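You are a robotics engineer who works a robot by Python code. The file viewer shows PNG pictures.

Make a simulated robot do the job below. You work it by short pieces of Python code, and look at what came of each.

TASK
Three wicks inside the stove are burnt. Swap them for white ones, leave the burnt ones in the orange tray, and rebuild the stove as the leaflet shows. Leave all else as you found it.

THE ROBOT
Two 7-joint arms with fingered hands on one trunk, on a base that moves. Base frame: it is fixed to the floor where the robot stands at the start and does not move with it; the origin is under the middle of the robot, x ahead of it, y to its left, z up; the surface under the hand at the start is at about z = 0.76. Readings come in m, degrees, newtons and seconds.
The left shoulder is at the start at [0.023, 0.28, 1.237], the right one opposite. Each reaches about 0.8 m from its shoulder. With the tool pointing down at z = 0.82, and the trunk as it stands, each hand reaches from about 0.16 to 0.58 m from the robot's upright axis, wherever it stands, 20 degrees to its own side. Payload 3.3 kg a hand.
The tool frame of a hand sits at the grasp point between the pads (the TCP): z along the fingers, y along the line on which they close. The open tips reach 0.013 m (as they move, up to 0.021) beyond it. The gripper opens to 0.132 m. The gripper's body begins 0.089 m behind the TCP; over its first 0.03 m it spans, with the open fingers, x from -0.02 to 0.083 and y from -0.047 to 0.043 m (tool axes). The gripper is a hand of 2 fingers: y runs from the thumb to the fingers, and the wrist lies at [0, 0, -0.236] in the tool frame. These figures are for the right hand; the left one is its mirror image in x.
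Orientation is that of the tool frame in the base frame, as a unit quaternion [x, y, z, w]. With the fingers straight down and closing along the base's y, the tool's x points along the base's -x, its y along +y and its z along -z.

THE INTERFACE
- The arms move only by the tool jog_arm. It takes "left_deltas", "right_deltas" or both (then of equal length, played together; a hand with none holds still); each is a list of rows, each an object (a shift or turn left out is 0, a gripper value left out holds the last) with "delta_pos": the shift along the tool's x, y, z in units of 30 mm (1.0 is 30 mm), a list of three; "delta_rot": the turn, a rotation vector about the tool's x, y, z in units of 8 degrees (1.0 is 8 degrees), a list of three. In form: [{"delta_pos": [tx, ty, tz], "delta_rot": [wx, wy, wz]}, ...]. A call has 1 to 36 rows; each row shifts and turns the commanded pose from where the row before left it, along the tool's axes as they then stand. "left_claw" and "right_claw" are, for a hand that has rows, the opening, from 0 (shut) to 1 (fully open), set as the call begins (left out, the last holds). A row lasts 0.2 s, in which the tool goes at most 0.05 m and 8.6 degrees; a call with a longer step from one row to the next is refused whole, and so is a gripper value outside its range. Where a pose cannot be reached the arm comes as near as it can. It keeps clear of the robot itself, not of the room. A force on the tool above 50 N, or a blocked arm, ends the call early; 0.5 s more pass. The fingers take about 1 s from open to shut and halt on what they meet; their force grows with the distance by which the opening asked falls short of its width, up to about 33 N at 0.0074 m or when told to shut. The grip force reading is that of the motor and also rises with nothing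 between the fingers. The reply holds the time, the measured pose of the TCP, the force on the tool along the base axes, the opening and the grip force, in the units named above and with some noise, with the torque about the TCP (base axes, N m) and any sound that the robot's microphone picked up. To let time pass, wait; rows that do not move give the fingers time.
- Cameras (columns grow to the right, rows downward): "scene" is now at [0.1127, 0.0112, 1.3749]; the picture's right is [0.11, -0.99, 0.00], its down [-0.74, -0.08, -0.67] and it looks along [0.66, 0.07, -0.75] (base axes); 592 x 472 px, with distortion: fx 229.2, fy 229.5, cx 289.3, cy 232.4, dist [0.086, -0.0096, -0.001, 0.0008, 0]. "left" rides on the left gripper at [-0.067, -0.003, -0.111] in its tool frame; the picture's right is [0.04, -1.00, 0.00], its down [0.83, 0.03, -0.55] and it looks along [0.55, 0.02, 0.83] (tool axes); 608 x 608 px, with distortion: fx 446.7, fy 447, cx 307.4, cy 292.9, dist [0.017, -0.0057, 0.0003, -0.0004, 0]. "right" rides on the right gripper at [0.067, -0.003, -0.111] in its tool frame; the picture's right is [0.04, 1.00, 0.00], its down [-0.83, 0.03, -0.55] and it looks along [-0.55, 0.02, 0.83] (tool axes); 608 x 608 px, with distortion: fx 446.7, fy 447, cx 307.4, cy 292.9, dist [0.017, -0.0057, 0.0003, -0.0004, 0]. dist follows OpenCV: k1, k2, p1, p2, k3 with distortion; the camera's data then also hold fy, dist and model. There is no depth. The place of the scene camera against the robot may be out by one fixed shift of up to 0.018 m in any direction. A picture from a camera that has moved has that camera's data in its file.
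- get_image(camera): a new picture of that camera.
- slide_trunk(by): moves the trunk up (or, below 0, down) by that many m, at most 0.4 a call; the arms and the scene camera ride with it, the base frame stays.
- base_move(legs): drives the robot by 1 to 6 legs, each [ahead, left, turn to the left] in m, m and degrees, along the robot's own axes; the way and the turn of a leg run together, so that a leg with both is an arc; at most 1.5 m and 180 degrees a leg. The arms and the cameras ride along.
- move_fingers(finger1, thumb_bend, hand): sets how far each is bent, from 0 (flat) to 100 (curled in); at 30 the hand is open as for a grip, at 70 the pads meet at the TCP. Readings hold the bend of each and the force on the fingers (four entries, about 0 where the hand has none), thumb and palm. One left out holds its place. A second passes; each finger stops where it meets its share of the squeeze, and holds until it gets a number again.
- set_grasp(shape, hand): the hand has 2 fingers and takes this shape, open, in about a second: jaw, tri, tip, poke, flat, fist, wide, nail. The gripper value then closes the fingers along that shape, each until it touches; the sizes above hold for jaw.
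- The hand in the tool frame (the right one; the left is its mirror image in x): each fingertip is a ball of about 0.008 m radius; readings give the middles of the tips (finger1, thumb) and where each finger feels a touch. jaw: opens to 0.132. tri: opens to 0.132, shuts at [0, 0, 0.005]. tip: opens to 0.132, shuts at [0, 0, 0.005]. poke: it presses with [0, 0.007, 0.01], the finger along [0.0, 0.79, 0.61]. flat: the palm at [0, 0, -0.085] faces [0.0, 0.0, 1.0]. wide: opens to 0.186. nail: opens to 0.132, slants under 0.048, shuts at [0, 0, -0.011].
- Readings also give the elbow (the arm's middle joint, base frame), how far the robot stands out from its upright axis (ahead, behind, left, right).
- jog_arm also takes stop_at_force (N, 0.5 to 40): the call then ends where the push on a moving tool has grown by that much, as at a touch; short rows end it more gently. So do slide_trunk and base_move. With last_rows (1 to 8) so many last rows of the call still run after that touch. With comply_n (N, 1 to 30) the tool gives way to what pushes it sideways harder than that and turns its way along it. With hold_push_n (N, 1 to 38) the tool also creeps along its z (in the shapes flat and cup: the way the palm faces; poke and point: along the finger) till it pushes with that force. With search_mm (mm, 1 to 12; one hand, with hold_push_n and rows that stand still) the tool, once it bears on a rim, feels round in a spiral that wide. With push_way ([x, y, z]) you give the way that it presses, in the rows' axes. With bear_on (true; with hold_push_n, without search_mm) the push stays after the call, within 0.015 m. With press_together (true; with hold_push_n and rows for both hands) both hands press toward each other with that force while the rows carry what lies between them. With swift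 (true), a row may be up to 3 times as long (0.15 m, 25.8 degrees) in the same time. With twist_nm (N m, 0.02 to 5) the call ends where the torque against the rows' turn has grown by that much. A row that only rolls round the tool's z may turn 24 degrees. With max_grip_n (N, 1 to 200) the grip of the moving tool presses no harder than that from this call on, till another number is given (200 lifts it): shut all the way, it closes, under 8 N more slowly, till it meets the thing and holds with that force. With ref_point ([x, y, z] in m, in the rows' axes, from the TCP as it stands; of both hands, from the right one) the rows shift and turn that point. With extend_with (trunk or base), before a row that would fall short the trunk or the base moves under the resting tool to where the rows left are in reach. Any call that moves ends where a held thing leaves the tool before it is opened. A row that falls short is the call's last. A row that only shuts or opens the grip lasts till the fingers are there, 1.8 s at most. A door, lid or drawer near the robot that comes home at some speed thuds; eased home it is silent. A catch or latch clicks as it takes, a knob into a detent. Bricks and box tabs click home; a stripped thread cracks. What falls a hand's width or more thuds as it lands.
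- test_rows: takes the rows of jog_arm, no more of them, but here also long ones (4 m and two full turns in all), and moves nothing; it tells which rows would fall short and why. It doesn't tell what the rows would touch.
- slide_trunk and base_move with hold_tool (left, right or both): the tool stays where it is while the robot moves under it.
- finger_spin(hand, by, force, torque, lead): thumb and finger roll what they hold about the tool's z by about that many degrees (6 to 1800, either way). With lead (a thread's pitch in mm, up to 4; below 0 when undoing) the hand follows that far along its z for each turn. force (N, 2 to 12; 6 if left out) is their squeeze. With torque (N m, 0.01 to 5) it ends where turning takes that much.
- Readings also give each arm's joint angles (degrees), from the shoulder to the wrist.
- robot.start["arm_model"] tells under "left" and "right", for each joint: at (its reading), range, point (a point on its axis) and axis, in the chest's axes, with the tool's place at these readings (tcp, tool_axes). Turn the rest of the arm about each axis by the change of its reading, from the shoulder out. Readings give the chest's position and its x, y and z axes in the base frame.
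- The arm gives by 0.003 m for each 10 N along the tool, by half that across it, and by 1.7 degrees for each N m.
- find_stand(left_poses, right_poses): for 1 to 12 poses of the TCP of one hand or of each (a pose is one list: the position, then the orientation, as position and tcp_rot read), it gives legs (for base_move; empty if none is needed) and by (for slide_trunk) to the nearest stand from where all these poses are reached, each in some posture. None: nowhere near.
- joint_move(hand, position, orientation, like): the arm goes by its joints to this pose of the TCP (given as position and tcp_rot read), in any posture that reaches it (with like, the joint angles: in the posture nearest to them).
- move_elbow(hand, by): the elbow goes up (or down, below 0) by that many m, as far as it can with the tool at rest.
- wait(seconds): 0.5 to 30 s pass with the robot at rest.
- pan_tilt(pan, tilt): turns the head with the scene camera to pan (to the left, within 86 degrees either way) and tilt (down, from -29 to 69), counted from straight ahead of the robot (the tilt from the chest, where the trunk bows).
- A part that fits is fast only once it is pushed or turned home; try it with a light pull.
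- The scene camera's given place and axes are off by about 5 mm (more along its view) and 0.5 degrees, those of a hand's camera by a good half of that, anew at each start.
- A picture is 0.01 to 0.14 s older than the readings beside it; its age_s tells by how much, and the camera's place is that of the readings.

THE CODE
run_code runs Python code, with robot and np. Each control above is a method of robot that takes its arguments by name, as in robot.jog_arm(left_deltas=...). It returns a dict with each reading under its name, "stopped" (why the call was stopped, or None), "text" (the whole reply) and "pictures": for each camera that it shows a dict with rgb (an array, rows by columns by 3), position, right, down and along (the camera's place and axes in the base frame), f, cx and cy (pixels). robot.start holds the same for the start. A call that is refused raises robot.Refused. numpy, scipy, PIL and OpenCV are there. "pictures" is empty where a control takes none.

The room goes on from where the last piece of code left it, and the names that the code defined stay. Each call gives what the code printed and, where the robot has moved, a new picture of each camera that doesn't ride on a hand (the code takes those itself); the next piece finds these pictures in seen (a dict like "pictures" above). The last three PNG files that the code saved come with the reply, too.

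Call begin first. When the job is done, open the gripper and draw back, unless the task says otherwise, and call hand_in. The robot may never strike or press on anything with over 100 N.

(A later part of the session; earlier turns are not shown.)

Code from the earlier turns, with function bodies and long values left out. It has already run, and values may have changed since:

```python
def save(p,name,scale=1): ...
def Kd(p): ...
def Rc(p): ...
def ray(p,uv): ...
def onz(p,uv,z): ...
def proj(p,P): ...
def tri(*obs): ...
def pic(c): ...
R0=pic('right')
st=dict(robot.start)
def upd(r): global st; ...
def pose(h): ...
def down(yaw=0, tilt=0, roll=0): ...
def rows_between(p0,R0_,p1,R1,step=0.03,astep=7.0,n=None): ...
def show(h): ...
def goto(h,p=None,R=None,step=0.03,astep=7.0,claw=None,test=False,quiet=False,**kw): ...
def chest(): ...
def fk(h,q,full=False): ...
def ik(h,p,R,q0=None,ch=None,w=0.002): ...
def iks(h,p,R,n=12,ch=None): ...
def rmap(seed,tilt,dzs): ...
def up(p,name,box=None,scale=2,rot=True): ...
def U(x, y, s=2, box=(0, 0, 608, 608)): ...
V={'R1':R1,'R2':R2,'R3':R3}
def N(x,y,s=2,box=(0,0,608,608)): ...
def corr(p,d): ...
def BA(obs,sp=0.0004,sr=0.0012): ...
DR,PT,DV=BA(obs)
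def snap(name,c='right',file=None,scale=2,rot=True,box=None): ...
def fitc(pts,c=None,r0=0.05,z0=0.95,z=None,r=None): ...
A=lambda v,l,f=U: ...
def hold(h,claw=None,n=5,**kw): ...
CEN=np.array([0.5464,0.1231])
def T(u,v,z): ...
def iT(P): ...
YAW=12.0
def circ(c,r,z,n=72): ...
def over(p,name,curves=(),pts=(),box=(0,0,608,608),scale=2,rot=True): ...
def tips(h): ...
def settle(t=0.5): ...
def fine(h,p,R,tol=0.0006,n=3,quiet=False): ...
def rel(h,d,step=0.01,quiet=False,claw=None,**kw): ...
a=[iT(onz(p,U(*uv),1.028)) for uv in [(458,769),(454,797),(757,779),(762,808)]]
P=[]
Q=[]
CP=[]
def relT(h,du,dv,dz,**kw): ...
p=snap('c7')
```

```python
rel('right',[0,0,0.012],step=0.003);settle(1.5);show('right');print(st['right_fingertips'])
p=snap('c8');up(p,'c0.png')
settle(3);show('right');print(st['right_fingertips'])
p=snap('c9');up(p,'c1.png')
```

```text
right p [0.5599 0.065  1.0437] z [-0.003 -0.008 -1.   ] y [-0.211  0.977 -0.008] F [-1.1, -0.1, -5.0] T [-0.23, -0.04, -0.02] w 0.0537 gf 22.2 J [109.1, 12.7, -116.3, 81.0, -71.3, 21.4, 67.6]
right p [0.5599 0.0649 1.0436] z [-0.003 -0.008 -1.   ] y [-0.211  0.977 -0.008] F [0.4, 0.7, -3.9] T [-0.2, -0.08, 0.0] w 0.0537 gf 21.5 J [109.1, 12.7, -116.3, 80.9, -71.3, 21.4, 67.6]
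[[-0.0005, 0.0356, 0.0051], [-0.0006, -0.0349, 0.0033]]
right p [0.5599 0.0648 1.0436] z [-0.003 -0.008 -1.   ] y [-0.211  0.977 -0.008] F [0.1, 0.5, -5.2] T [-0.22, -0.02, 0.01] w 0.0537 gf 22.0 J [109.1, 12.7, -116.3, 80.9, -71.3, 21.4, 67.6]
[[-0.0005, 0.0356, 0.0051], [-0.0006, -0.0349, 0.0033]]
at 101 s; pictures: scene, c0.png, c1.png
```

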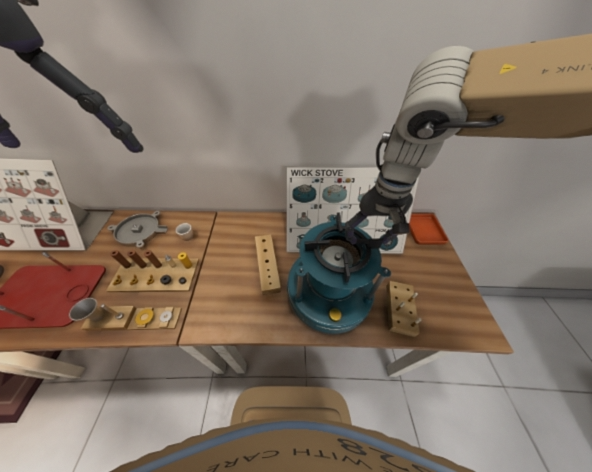

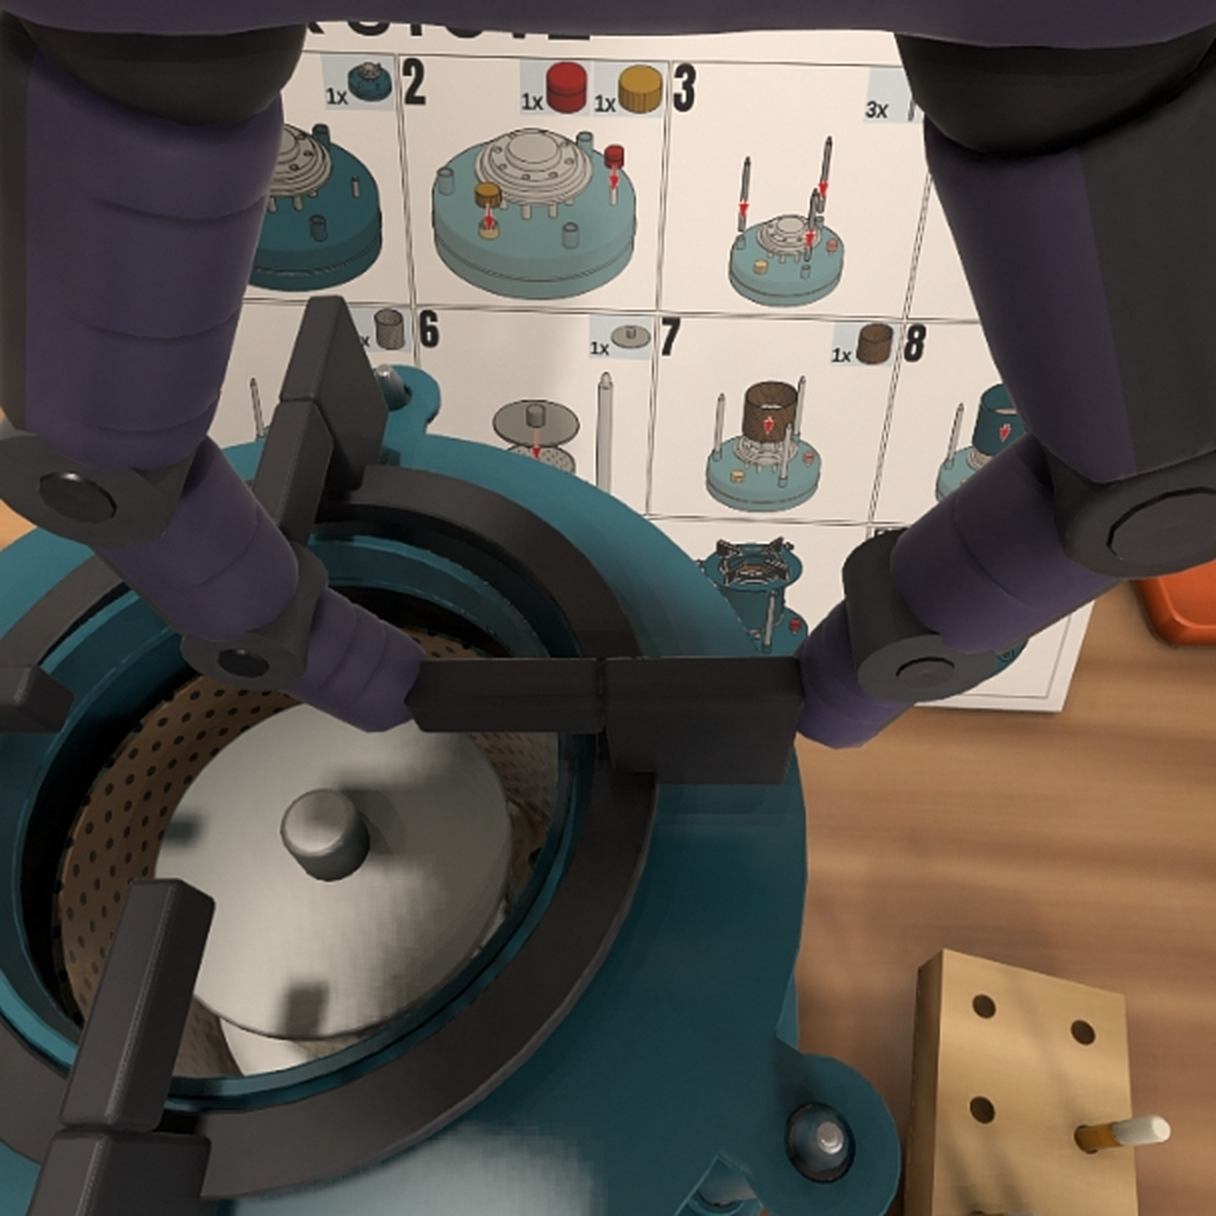

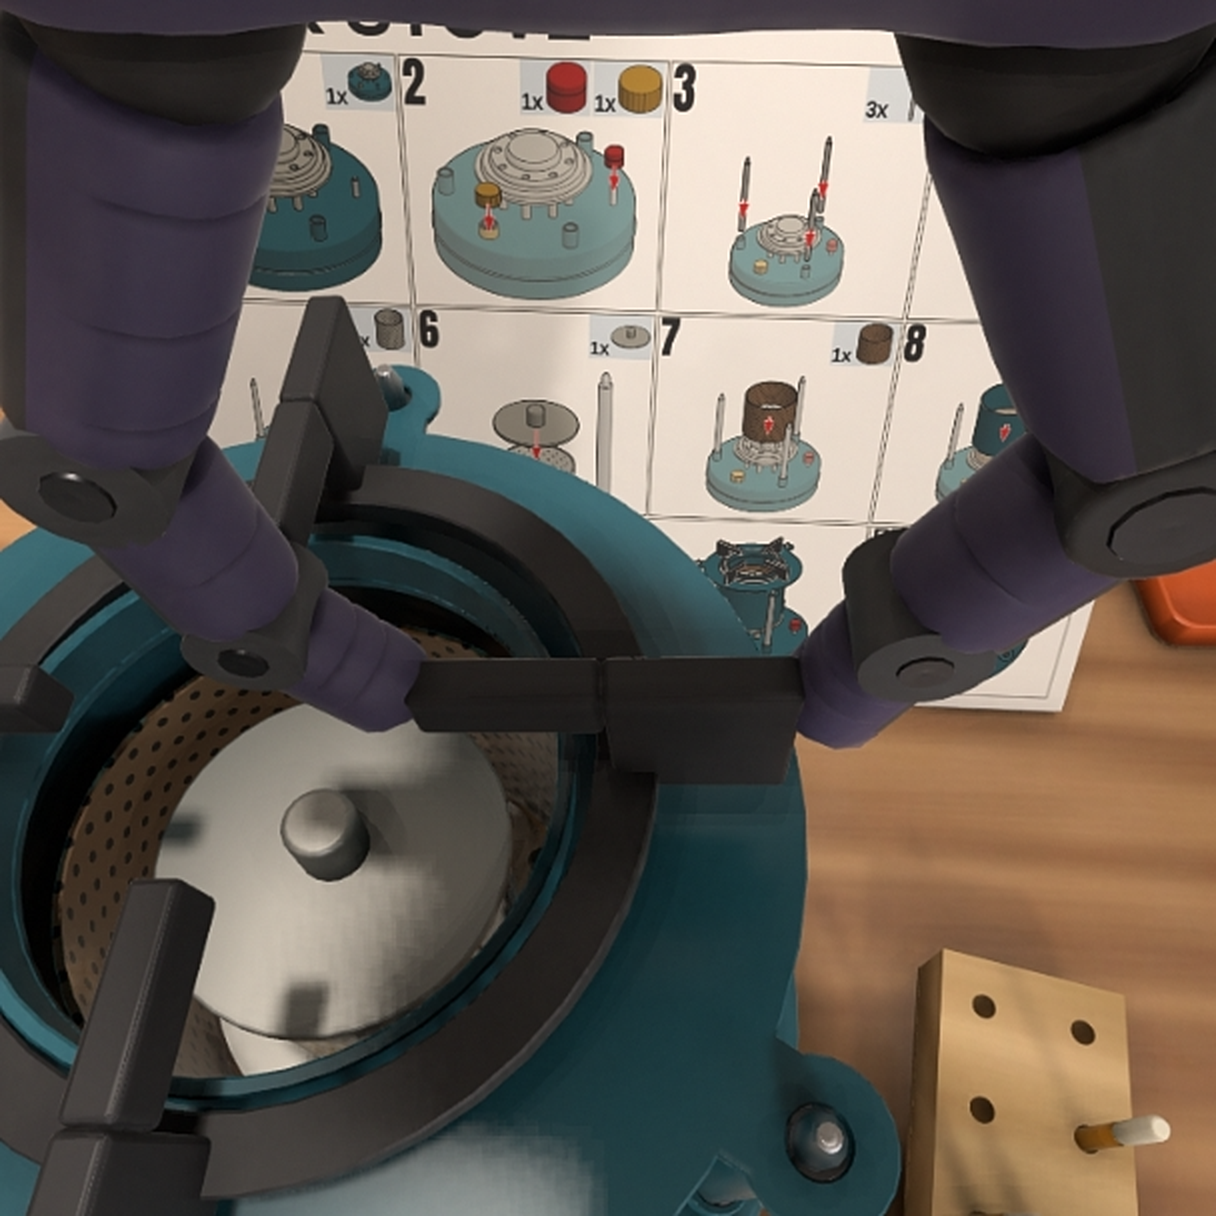

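```python
rel('right',[0,0,0.035],step=0.007);settle()
p=corr(R0,DR)
over(p,'c0.png',[],[PT[k] for k in ['B1','B2','B3','B6','B7','BR','PR','red']],box=(260,120,500,360),scale=5,rot=False)
for c,yw in (((-0.075,-0.365),-45),((0.085,-0.375),-45)):
    a=np.radians(-90+yw);tcp=T(c[0]+0.061*np.cos(a),c[1]+0.061*np.sin(a),0.795)
    print(ik('right',tcp,down(YAW+yw)))
```

```text
right p [0.5593 0.063  1.0804] z [-0.003 -0.008 -1.   ] y [-0.211  0.977 -0.008] F [-0.4, -0.1, -5.1] T [-0.28, -0.04, -0.02] w 0.0537 gf 22.6 J [114.5, 12.1, -117.6, 81.2, -72.0, 26.6, 67.6]
(array([ 53.6018,  59.4244, -87.8208,  64.3572, -55.3141,  -3.7491,
        48.6864]), np.float64(5.6215978410911295e-06), array([ 0.3545, -0.329 ,  1.2163]))
(array([  64.5384,   25.7801, -147.    ,   12.2807,  -26.2223,   45.8019,
         77.6467]), np.float64(0.03692533467244928), array([ 0.4189, -0.1885,  1.1803]))
at 103 s; pictures: scene, c0.png
```

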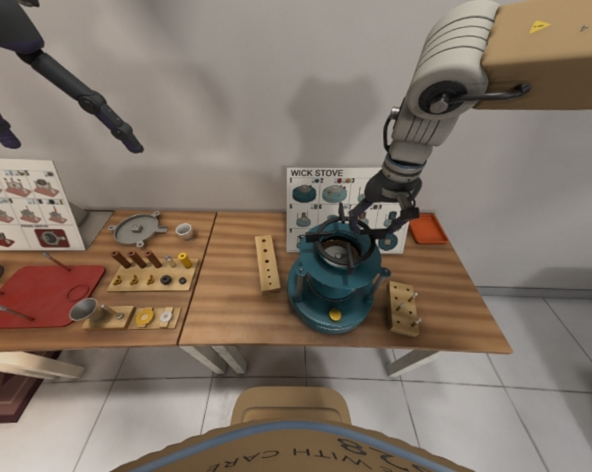

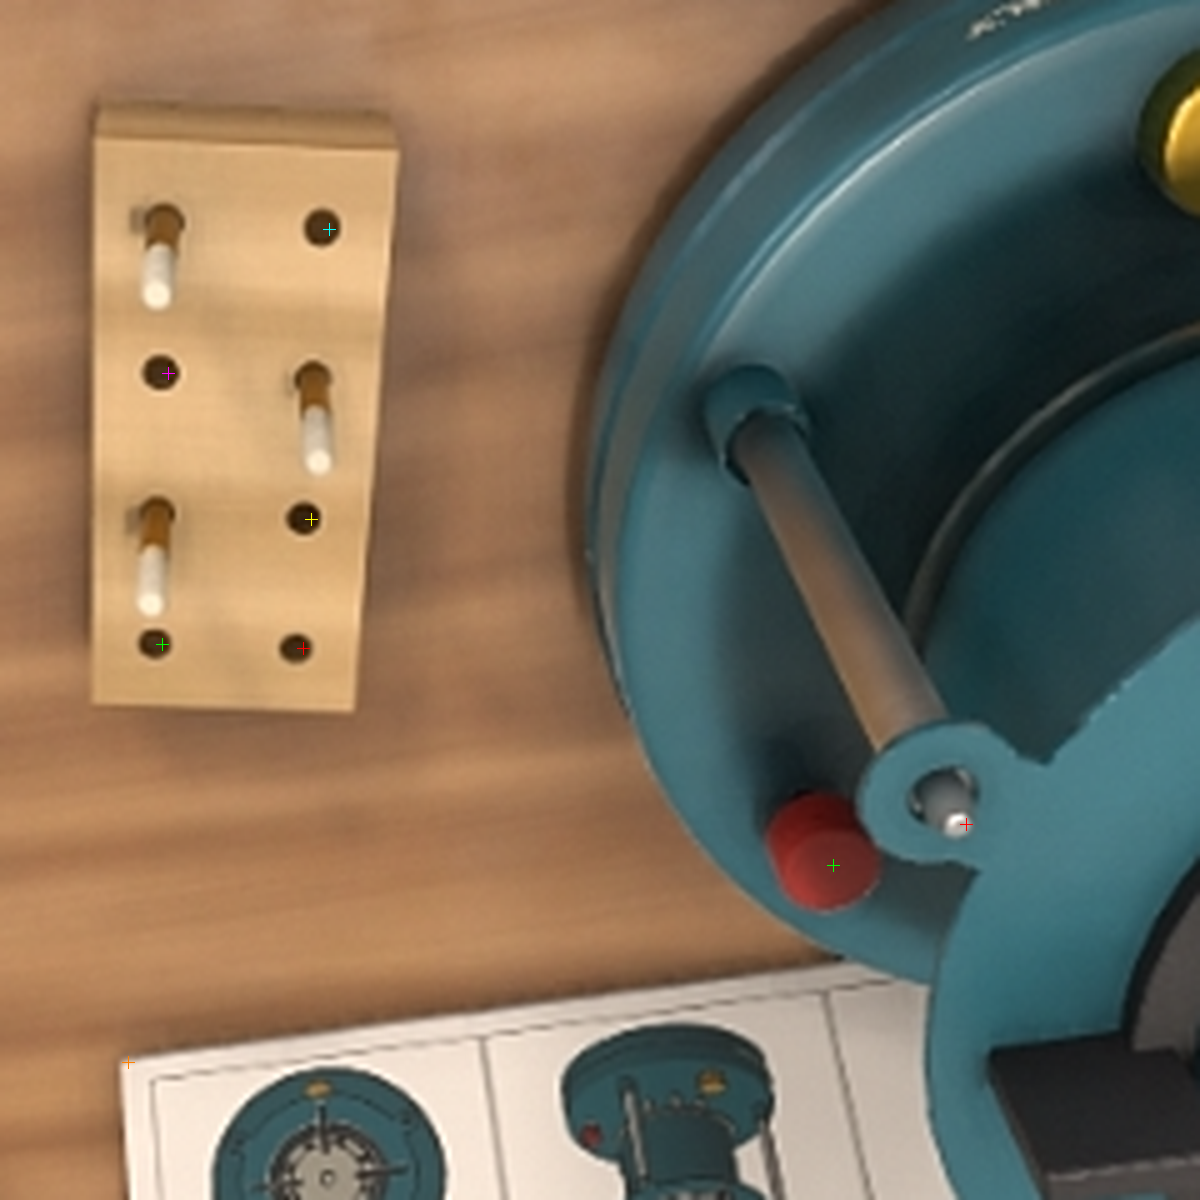

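```python
def base_to(u,v,**kw):
    x,y,h=st['robot x, y, heading'];P=T(u,v,0);d=P[:2]-[x,y];a=np.radians(h)
    leg=[float(d[0]*np.cos(a)+d[1]*np.sin(a)),float(-d[0]*np.sin(a)+d[1]*np.cos(a)),0]
    r=upd(robot.base_move(legs=[leg],**kw));x,y,h=st['robot x, y, heading'];print('base',iT([x,y,0]),h);return r
base_to(-0.39,-0.04);show('right')
a=np.radians(-135);GR=T(0.085+0.061*np.cos(a),-0.375+0.061*np.sin(a),0.795)
print(ik('right',GR,down(YAW-45)))
goto('right',[GR[0],GR[1],1.0],down(YAW-45),step=0.015,astep=4)
goto('right',[GR[0],GR[1],0.86],down(YAW-45),step=0.015)
settle();p=snap('d1');up(p,'c0.png')
```

```text
base [-0.3901 -0.0443  0.    ] 12.3
right p [ 0.6443 -0.0736  1.0803] z [-0.004 -0.002 -1.   ] y [-0.215  0.977 -0.002] F [-0.9, 1.2, -4.4] T [-0.28, -0.03, -0.01] w 0.0537 gf 21.8 J [114.5, 12.3, -117.3, 81.5, -71.9, 26.5, 67.7]
(array([ 64.9391,  30.7903, -97.5062,  45.8485, -60.1708,  -1.6585,
        61.2915]), np.float64(8.06864558255708e-06), array([ 0.5118, -0.3379,  1.2014]))
right p [ 0.6758 -0.2781  0.999 ] z [-0.001  0.002 -1.   ] y [0.546 0.838 0.001] F [0.4, -0.6, -4.1] T [-0.24, 0.14, 0.04] w 0.0535 gf 22.5 J [106.7, 42.4, -122.2, 85.1, -69.9, 13.7, 87.1]
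STOPPED: stopped in row 10 (right hand): the held thing left the tool; the commanded pose is now the measured one
right p [ 0.6737 -0.2787  0.8615] z [-0.001  0.004 -1.   ] y [0.547 0.837 0.003] F [-0.2, 0.0, 1.2] T [0.01, 0.0, -0.04] w 0.039 gf 0.0 J [85.0, 36.8, -123.6, 70.5, -53.4, 7.6, 82.9]
at 112 s; pictures: scene, c0.png
```

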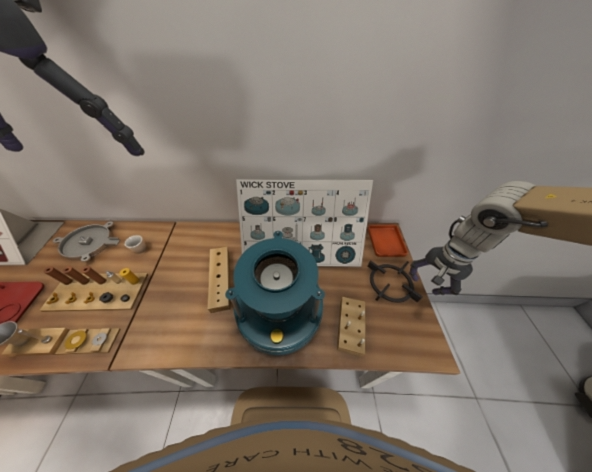

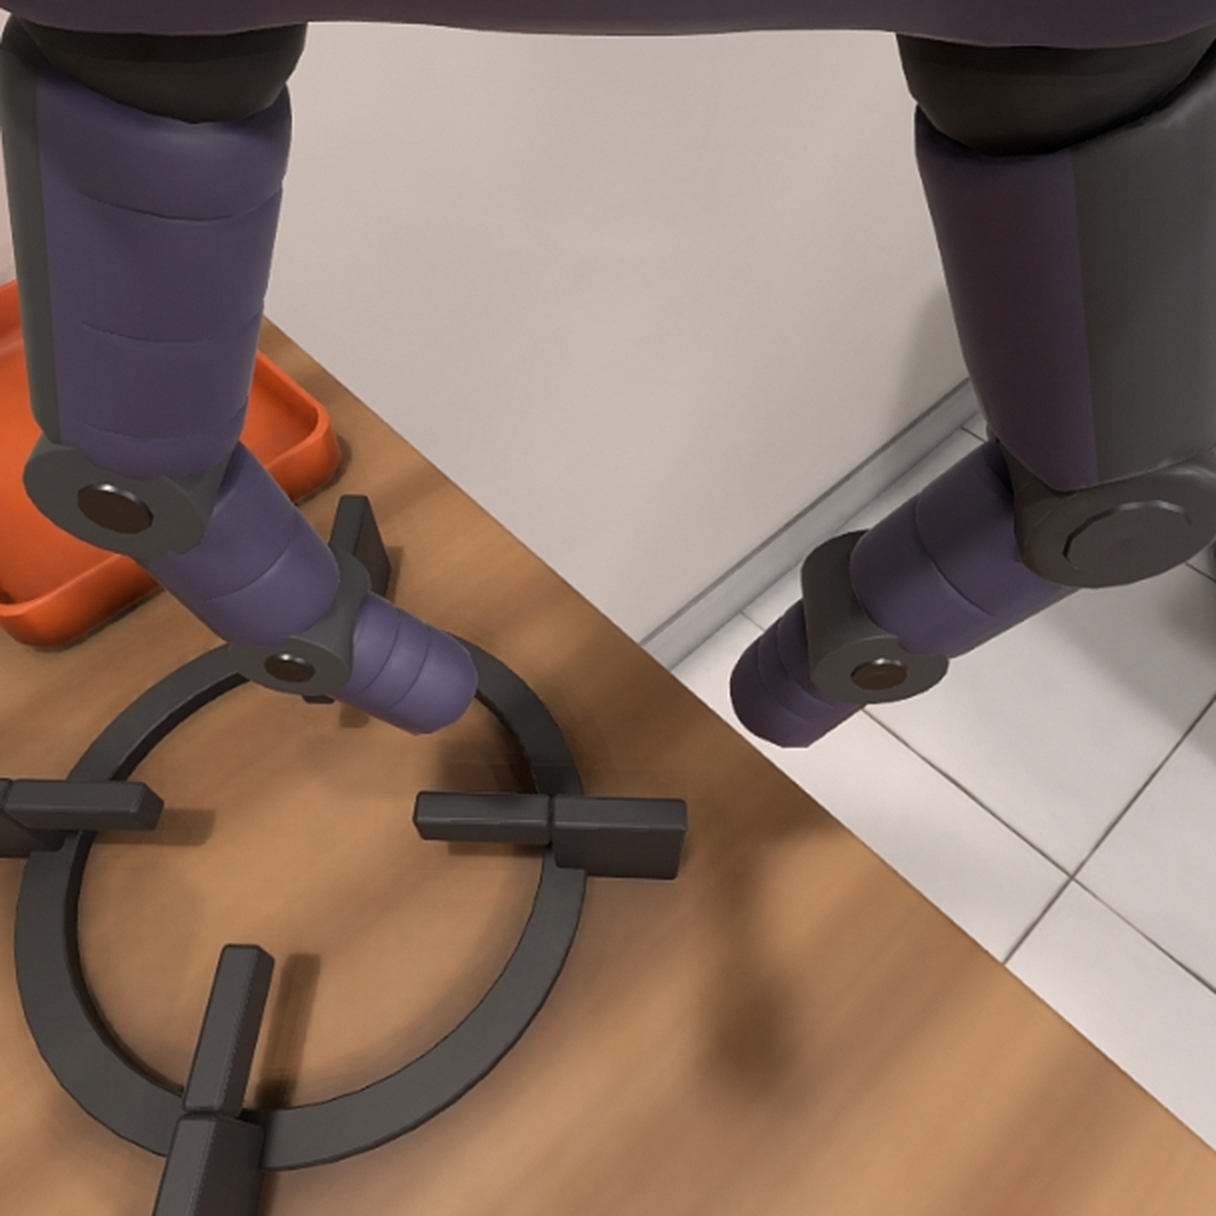

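```python
rel('right',[0,0,0.12],step=0.03,claw=1.0,max_grip_n=200)
goto('right',T(-0.06,-0.30,1.0),down(YAW));settle()
p=snap('d2');over(p,'c0.png',[],[PT[k] for k in ['B1','B2','B3','B6','B7','BR']])
p=V['b1']
def dist_axis(p,uv,c=None):
    c=CEN if c is None else c
    o,v=ray(p,uv);t=np.dot(c-o[:2],v[:2])/np.dot(v[:2],v[:2]);X=o+t*v;return round(np.linalg.norm(X[:2]-c),4),round(X[2],4)
for uv in [(855,575),(843,720),(831,850),(839,850)]: print(dist_axis(p,U(*uv)))
def oncyl(p,uv,r,c=None):
    c=CEN if c is None else c
    o,v=ray(p,uv);a=v[:2]@v[:2];b=2*v[:2]@(o[:2]-c);cc=(o[:2]-c)@(o[:2]-c)-r*r;t=(-b-np.sqrt(b*b-4*a*cc))/2/a;return iT(o+t*v)
print(oncyl(p,U(660,912),0.064),oncyl(p,U(660,920),0.069),oncyl(p,U(660,931),0.069))
```

```text
right p [ 0.6725 -0.2784  0.9849] z [ 0.001  0.004 -1.   ] y [0.547 0.837 0.004] F [0.9, 0.8, 0.5] T [0.03, 0.02, 0.0] w 0.1305 gf 0.0 J [101.3, 43.5, -118.3, 84.2, -69.8, 9.9, 85.9]
right p [ 0.549  -0.1832  0.9979] z [ 0.  0. -1.] y [-0.209  0.978  0.   ] F [0.7, 0.5, -0.5] T [-0.01, -0.02, 0.03] w 0.1305 gf 0.2 J [105.7, 37.7, -116.5, 120.8, -69.3, 1.7, 80.8]
(np.float64(0.0671), np.float64(0.9753))
(np.float64(0.0684), np.float64(0.9202))
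(np.float64(0.0691), np.float64(0.8661))
(np.float64(0.072), np.float64(0.867))
[-0.0015 -0.064   0.8663] [-0.0017 -0.069   0.8666] [-0.0015 -0.069   0.8623]
at 116 s; pictures: scene, c0.png
```

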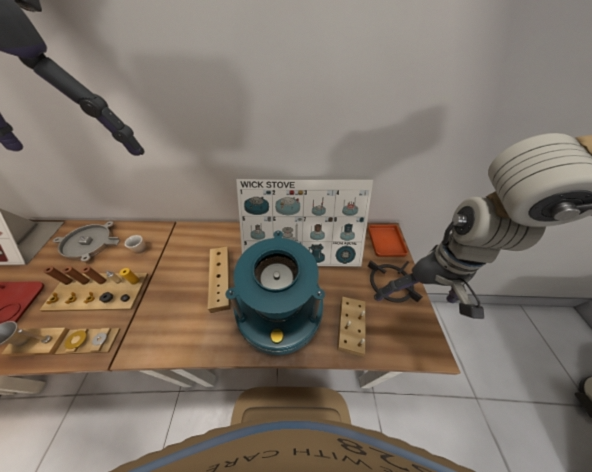

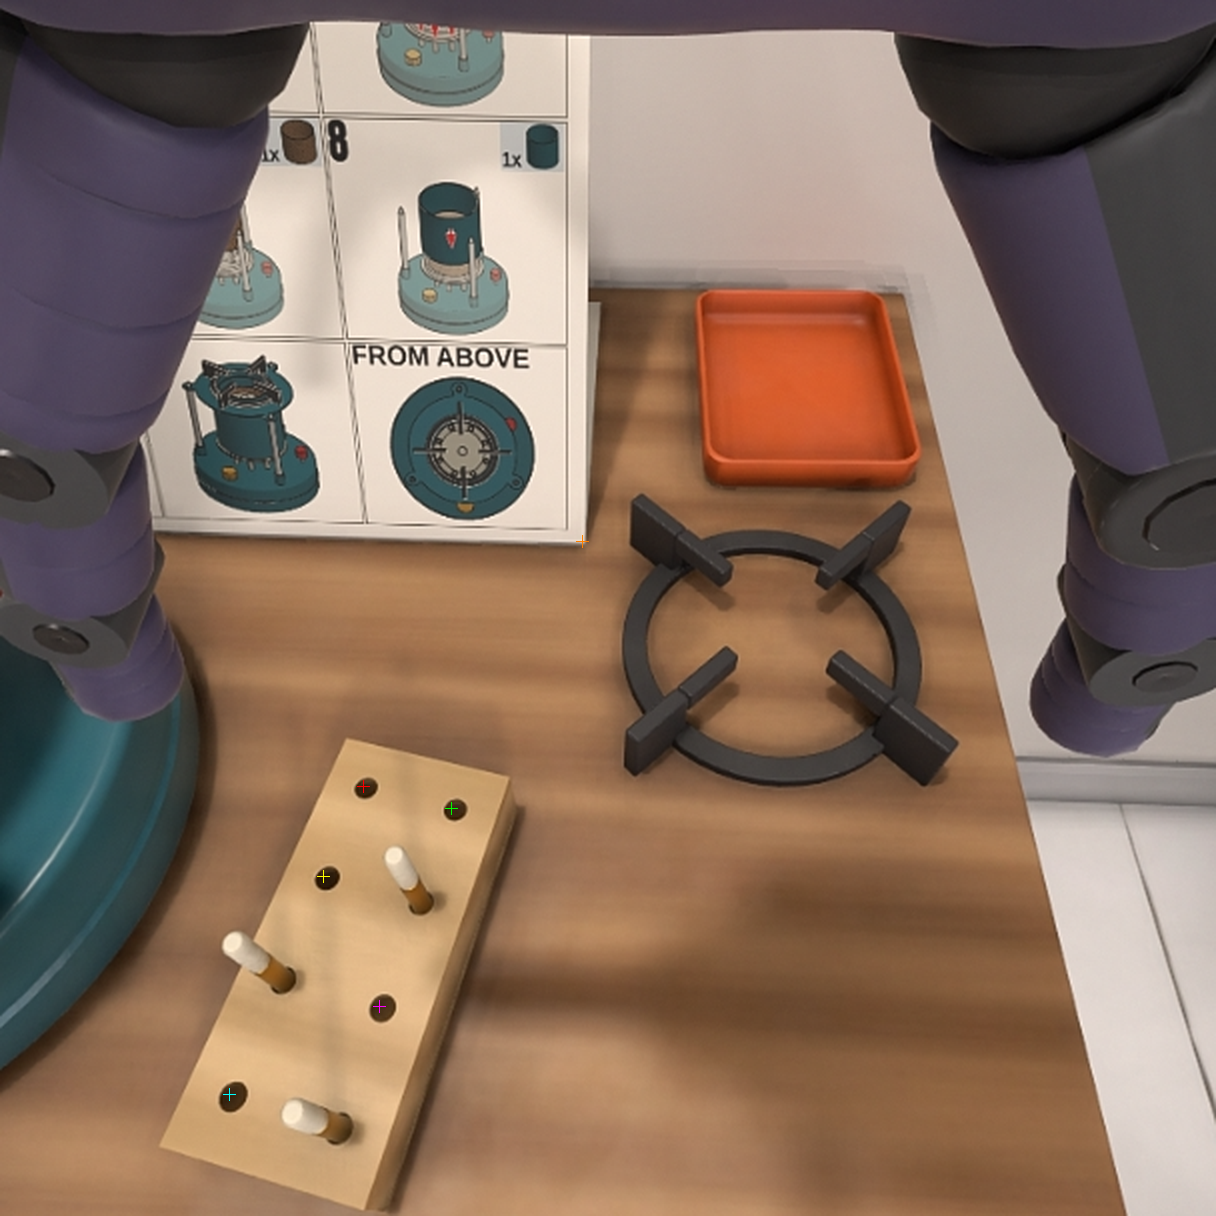

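```python
goto('right',T(-0.02,-0.26,1.12),down(YAW))
base_to(-0.435,-0.04)
base_to(-0.435,0.41)
show('right')
for P_ in (T(0,0,1.0),T(0,0,1.15),T(0,0.345,0.78),T(0,0.345,1.1),T(-0.098,0.195,0.85)):
    print(ik('right',P_,down(YAW)))
settle();p=snap('e1');over(p,'c0.png',[],[PT[k] for k in ['H1','H2','H3','H4','PL','PB']])
```

```text
right p [ 0.5813 -0.133   1.1204] z [-0.002  0.002 -1.   ] y [-0.209  0.978  0.002] F [0.9, 0.4, -0.5] T [0.01, 0.0, -0.03] w 0.1305 gf 0.1 J [125.4, 26.7, -116.3, 109.7, -70.6, 26.0, 80.5]
base [-0.4359 -0.0381  0.    ] 12.4
base [-0.4303  0.4081  0.    ] 12.0
right p [0.4475 0.2946 1.1208] z [-0.     0.004 -1.   ] y [-0.203  0.979  0.004] F [-0.2, 0.2, 0.3] T [-0.03, -0.03, -0.03] w 0.1305 gf 0.2 J [125.5, 26.9, -116.4, 109.7, -70.6, 26.0, 80.4]
(array([ 105.5837,   43.4958, -123.9818,   79.6584,  -68.993 ,   14.8599,
         35.7459]), np.float64(1.1466594530128323e-05), array([0.3748, 0.0291, 1.3661]))
(array([ 132.049 ,   35.536 , -140.1362,   79.5092,  -74.2501,   36.2025,
         34.2737]), np.float64(2.0154491178832203e-05), array([0.3449, 0.052 , 1.4701]))
(array([  64.2661,  -22.8835, -147.    ,   18.6976,  -45.5175,   29.0501,
         66.9165]), np.float64(0.011466964561513731), array([0.3112, 0.3337, 1.1857]))
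(array([ 118.5808,   -8.6641, -123.818 ,   69.6763,  -63.1706,   39.06  ,
         79.3339]), np.float64(3.2330389484684736e-05), array([0.3557, 0.281 , 1.4429]))
(array([  77.6632,   25.4834, -113.4714,   96.4109,  -62.449 ,  -14.4482,
         69.9092]), np.float64(8.1317410880594e-06), array([0.3982, 0.1178, 1.2507]))
at 122 s; pictures: scene, c0.png
```

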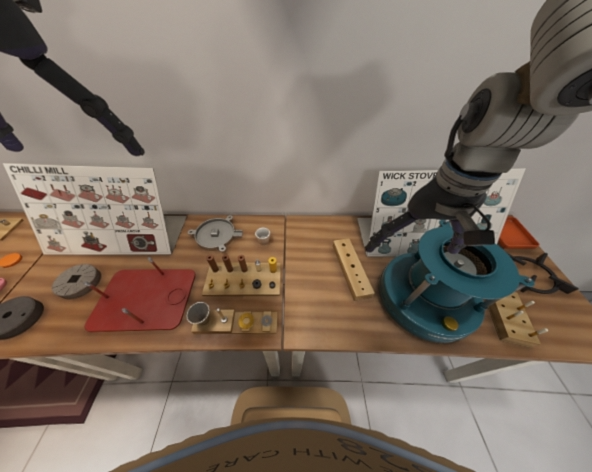

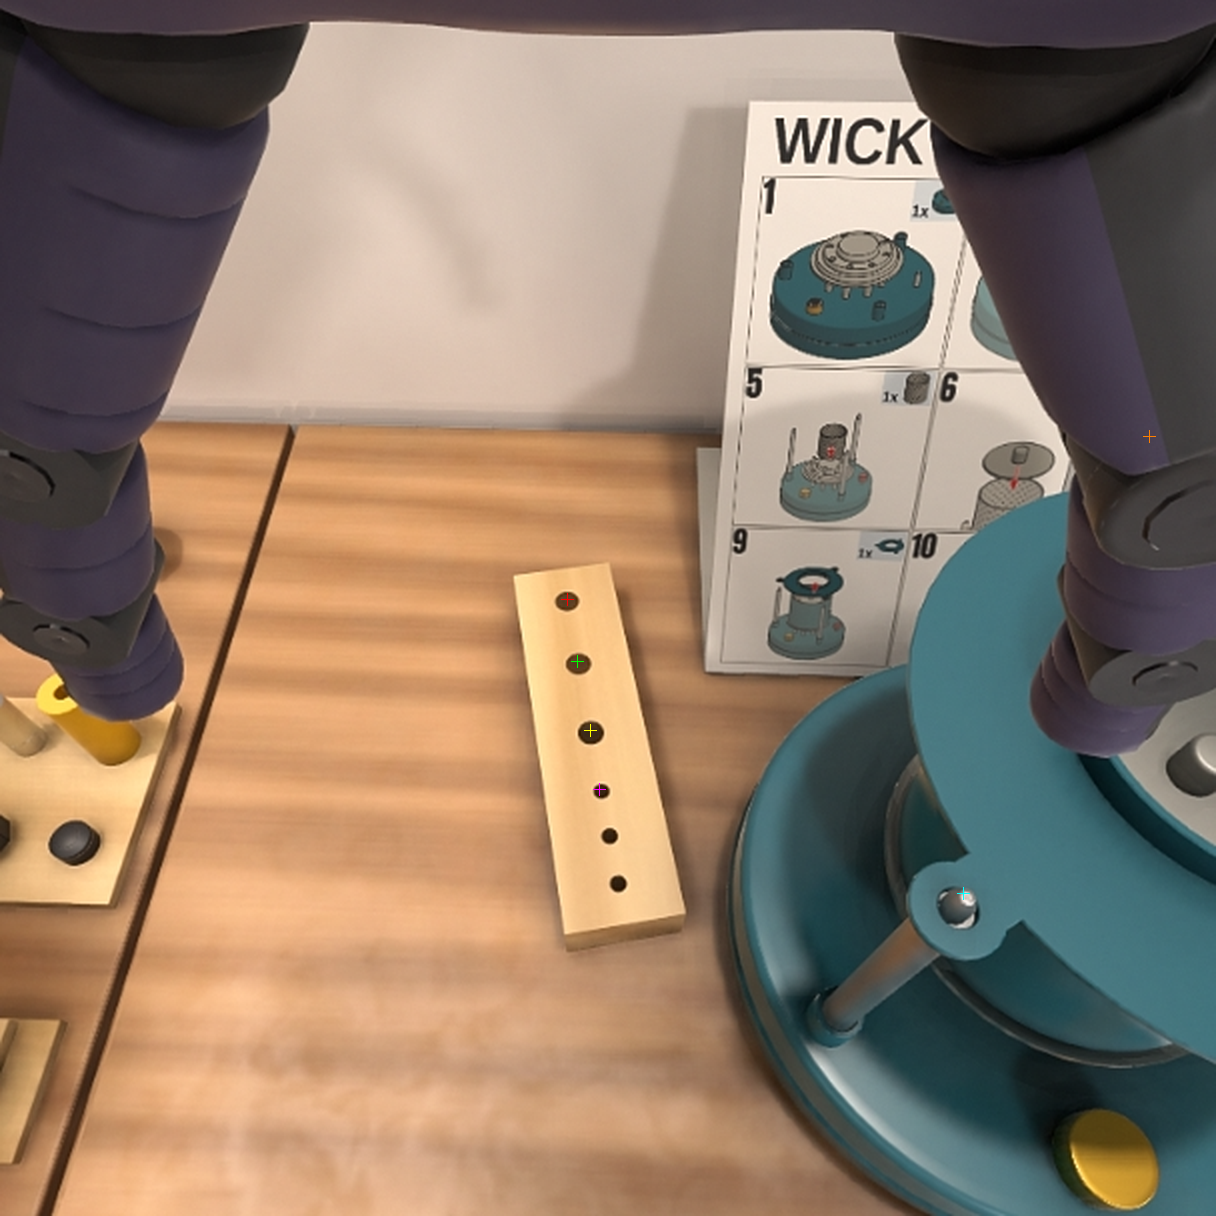

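```python
p=V['e1']
print([iT(onz(p,U(*uv),0.796)) for uv in [(565,933),(685,912),(514,576),(609,564)]])
print([iT(onz(p,U(*uv),0.76)) for uv in [(178,708),(112,908),(65,1025),(50,1210),(292,428)]])
c,C=chest()
for dz in (0,-0.05,-0.1): print(ik('right',T(0,0.335,0.77),down(YAW),[80,0,-130,50,-55,30,60],ch=(c+[0,0,dz],C)))
goto('right',T(0,0,1.10),down(YAW),claw=0.97)
fine('right',T(0,0,1.035),down(YAW))
p=snap('e2');over(p,'c0.png',[circ(CEN,0.055,1.009)],[t for t in tips('right')]+[PT[k] for k in ['PL','PB','PR','K']])
```

```text
[array([-0.0151,  0.21  ,  0.796 ]), array([-0.0032,  0.1521,  0.796 ]), array([0.1981, 0.2533, 0.796 ]), array([0.2092, 0.1952, 0.796 ])]
[array([0.1194, 0.4525, 0.76  ]), array([-0.0002,  0.4517,  0.76  ]), array([-0.0574,  0.4554,  0.76  ]), array([-0.1327,  0.434 ,  0.76  ]), array([0.3578, 0.4372, 0.76  ])]
(array([  63.0353,  -21.7803, -147.    ,   18.2304,  -44.4862,   28.4553,
         66.1255]), np.float64(0.01200614859459435), array([0.3121, 0.3281, 1.1795]))
(array([  72.1132,  -18.694 , -134.3533,   28.8017,  -54.0356,   22.1388,
         61.8025]), np.float64(0.00016875661072202652), array([0.3389, 0.3237, 1.169 ]))
(array([  78.316 ,  -11.1975, -114.8921,   42.0004,  -66.0681,    8.1923,
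         57.6418]), np.float64(5.2157149175757585e-05), array([0.3672, 0.2983, 1.1519]))
right p [0.5478 0.1219 1.1001] z [-0.     0.002 -1.   ] y [-0.205  0.979  0.002] F [1.3, -0.2, 0.0] T [-0.01, 0.02, -0.02] w 0.1277 gf 0.1 J [124.9, 40.7, -134.6, 83.3, -72.6, 27.7, 36.9]
fine err mm [ 0.1 -0.9  0.7] deg 0.26 J [115.3, 42.7, -131.0, 83.2, -68.7, 20.7, 37.8]
at 129 s; pictures: scene, c0.png
```

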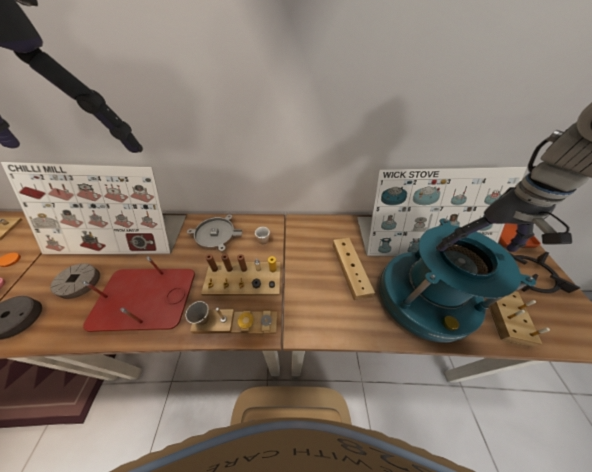

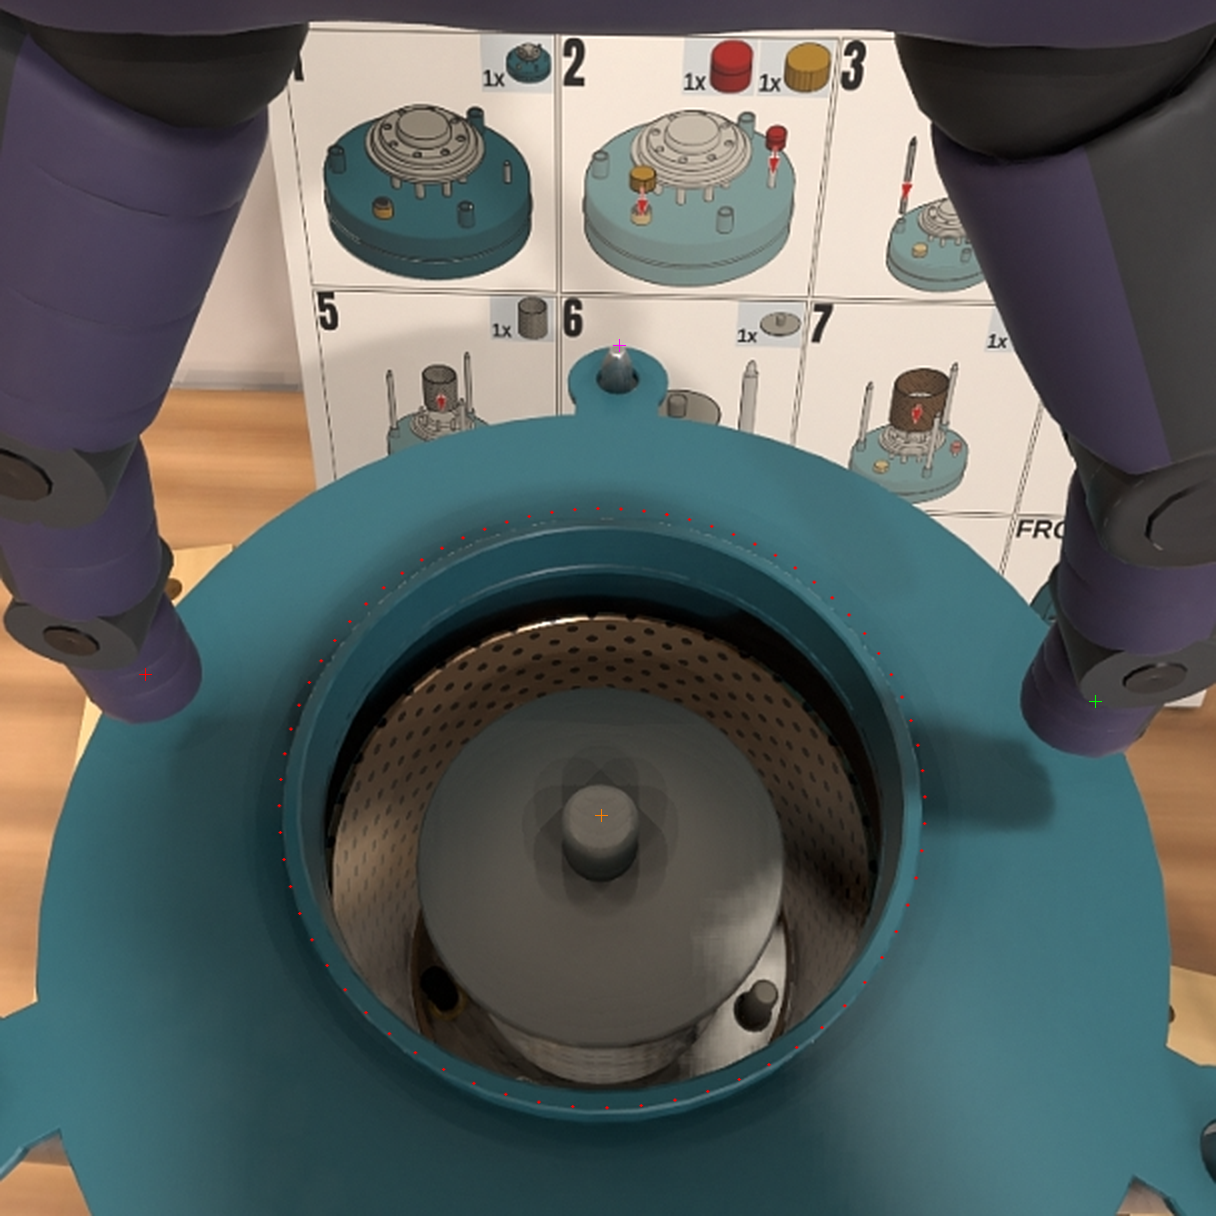

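```python
relT('right',-0.0008,0.0005,-0.02,step=0.005,stop_at_force=4,quiet=True)
rel('right',[0,0,-0.014],step=0.002,stop_at_force=2.0);settle();print([iT(t) for t in tips('right')])
p=snap('e3');up(p,'c0.png')
hold('right',0.6,8,max_grip_n=28);settle();show('right');print([iT(t) for t in tips('right')],st['right_finger forces'],st['right_fingertips'])
p=snap('e4')
rel('right',[0,0,0.006],step=0.002,stop_at_force=12);settle(1);show('right');print([iT(t) for t in tips('right')])
p=snap('e5');up(p,'c1.png')
```

```text
STOPPED: stopped in row 6 (right hand): the force on the tool changed by as much as was asked; the commanded pose now lies on the row's line, as far along as the tool got
right p [0.5474 0.1234 1.0075] z [-0.004  0.002 -1.   ] y [-0.211  0.978  0.002] F [0.3, -0.3, 1.2] T [0.01, 0.02, -0.02] w 0.1276 gf 0.0 J [110.0, 43.3, -128.1, 82.1, -67.7, 17.4, 37.4]
[array([0.0007, 0.0717, 1.0024]), array([ 0.0014, -0.0726,  1.0032])]
right p [0.5478 0.1242 1.0083] z [-0.005  0.008 -1.   ] y [-0.211  0.977  0.008] F [1.1, 0.8, 1.9] T [0.19, 0.05, 0.0] w 0.0989 gf 27.5 J [110.1, 43.5, -128.0, 82.0, -67.6, 17.6, 37.2]
[array([0.0019, 0.0582, 1.004 ]), array([ 0.0015, -0.0598,  1.0026])] [30.6, 0.1, 0.1, 0.0, 27.9, 0.0] [[-0.0005, 0.0574, 0.0048], [0.0003, -0.0606, 0.0052]]
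right p [0.5473 0.1236 1.0123] z [-0.004  0.002 -1.   ] y [-0.209  0.978  0.002] F [0.4, 0.0, -2.3] T [-0.01, 0.0, -0.01] w 0.0989 gf 28.4 J [110.7, 43.4, -127.9, 82.3, -68.4, 17.6, 37.4]
right p [0.5475 0.1236 1.0123] z [-0.004  0.002 -1.   ] y [-0.209  0.978  0.002] F [0.5, 0.1, -3.6] T [0.0, -0.01, 0.01] w 0.0989 gf 27.8 J [110.7, 43.4, -127.9, 82.3, -68.4, 17.7, 37.4]
[array([0.0021, 0.0572, 1.0066]), array([ 0.0009, -0.0603,  1.007 ])]
at 137 s; pictures: scene, c0.png, c1.png
```

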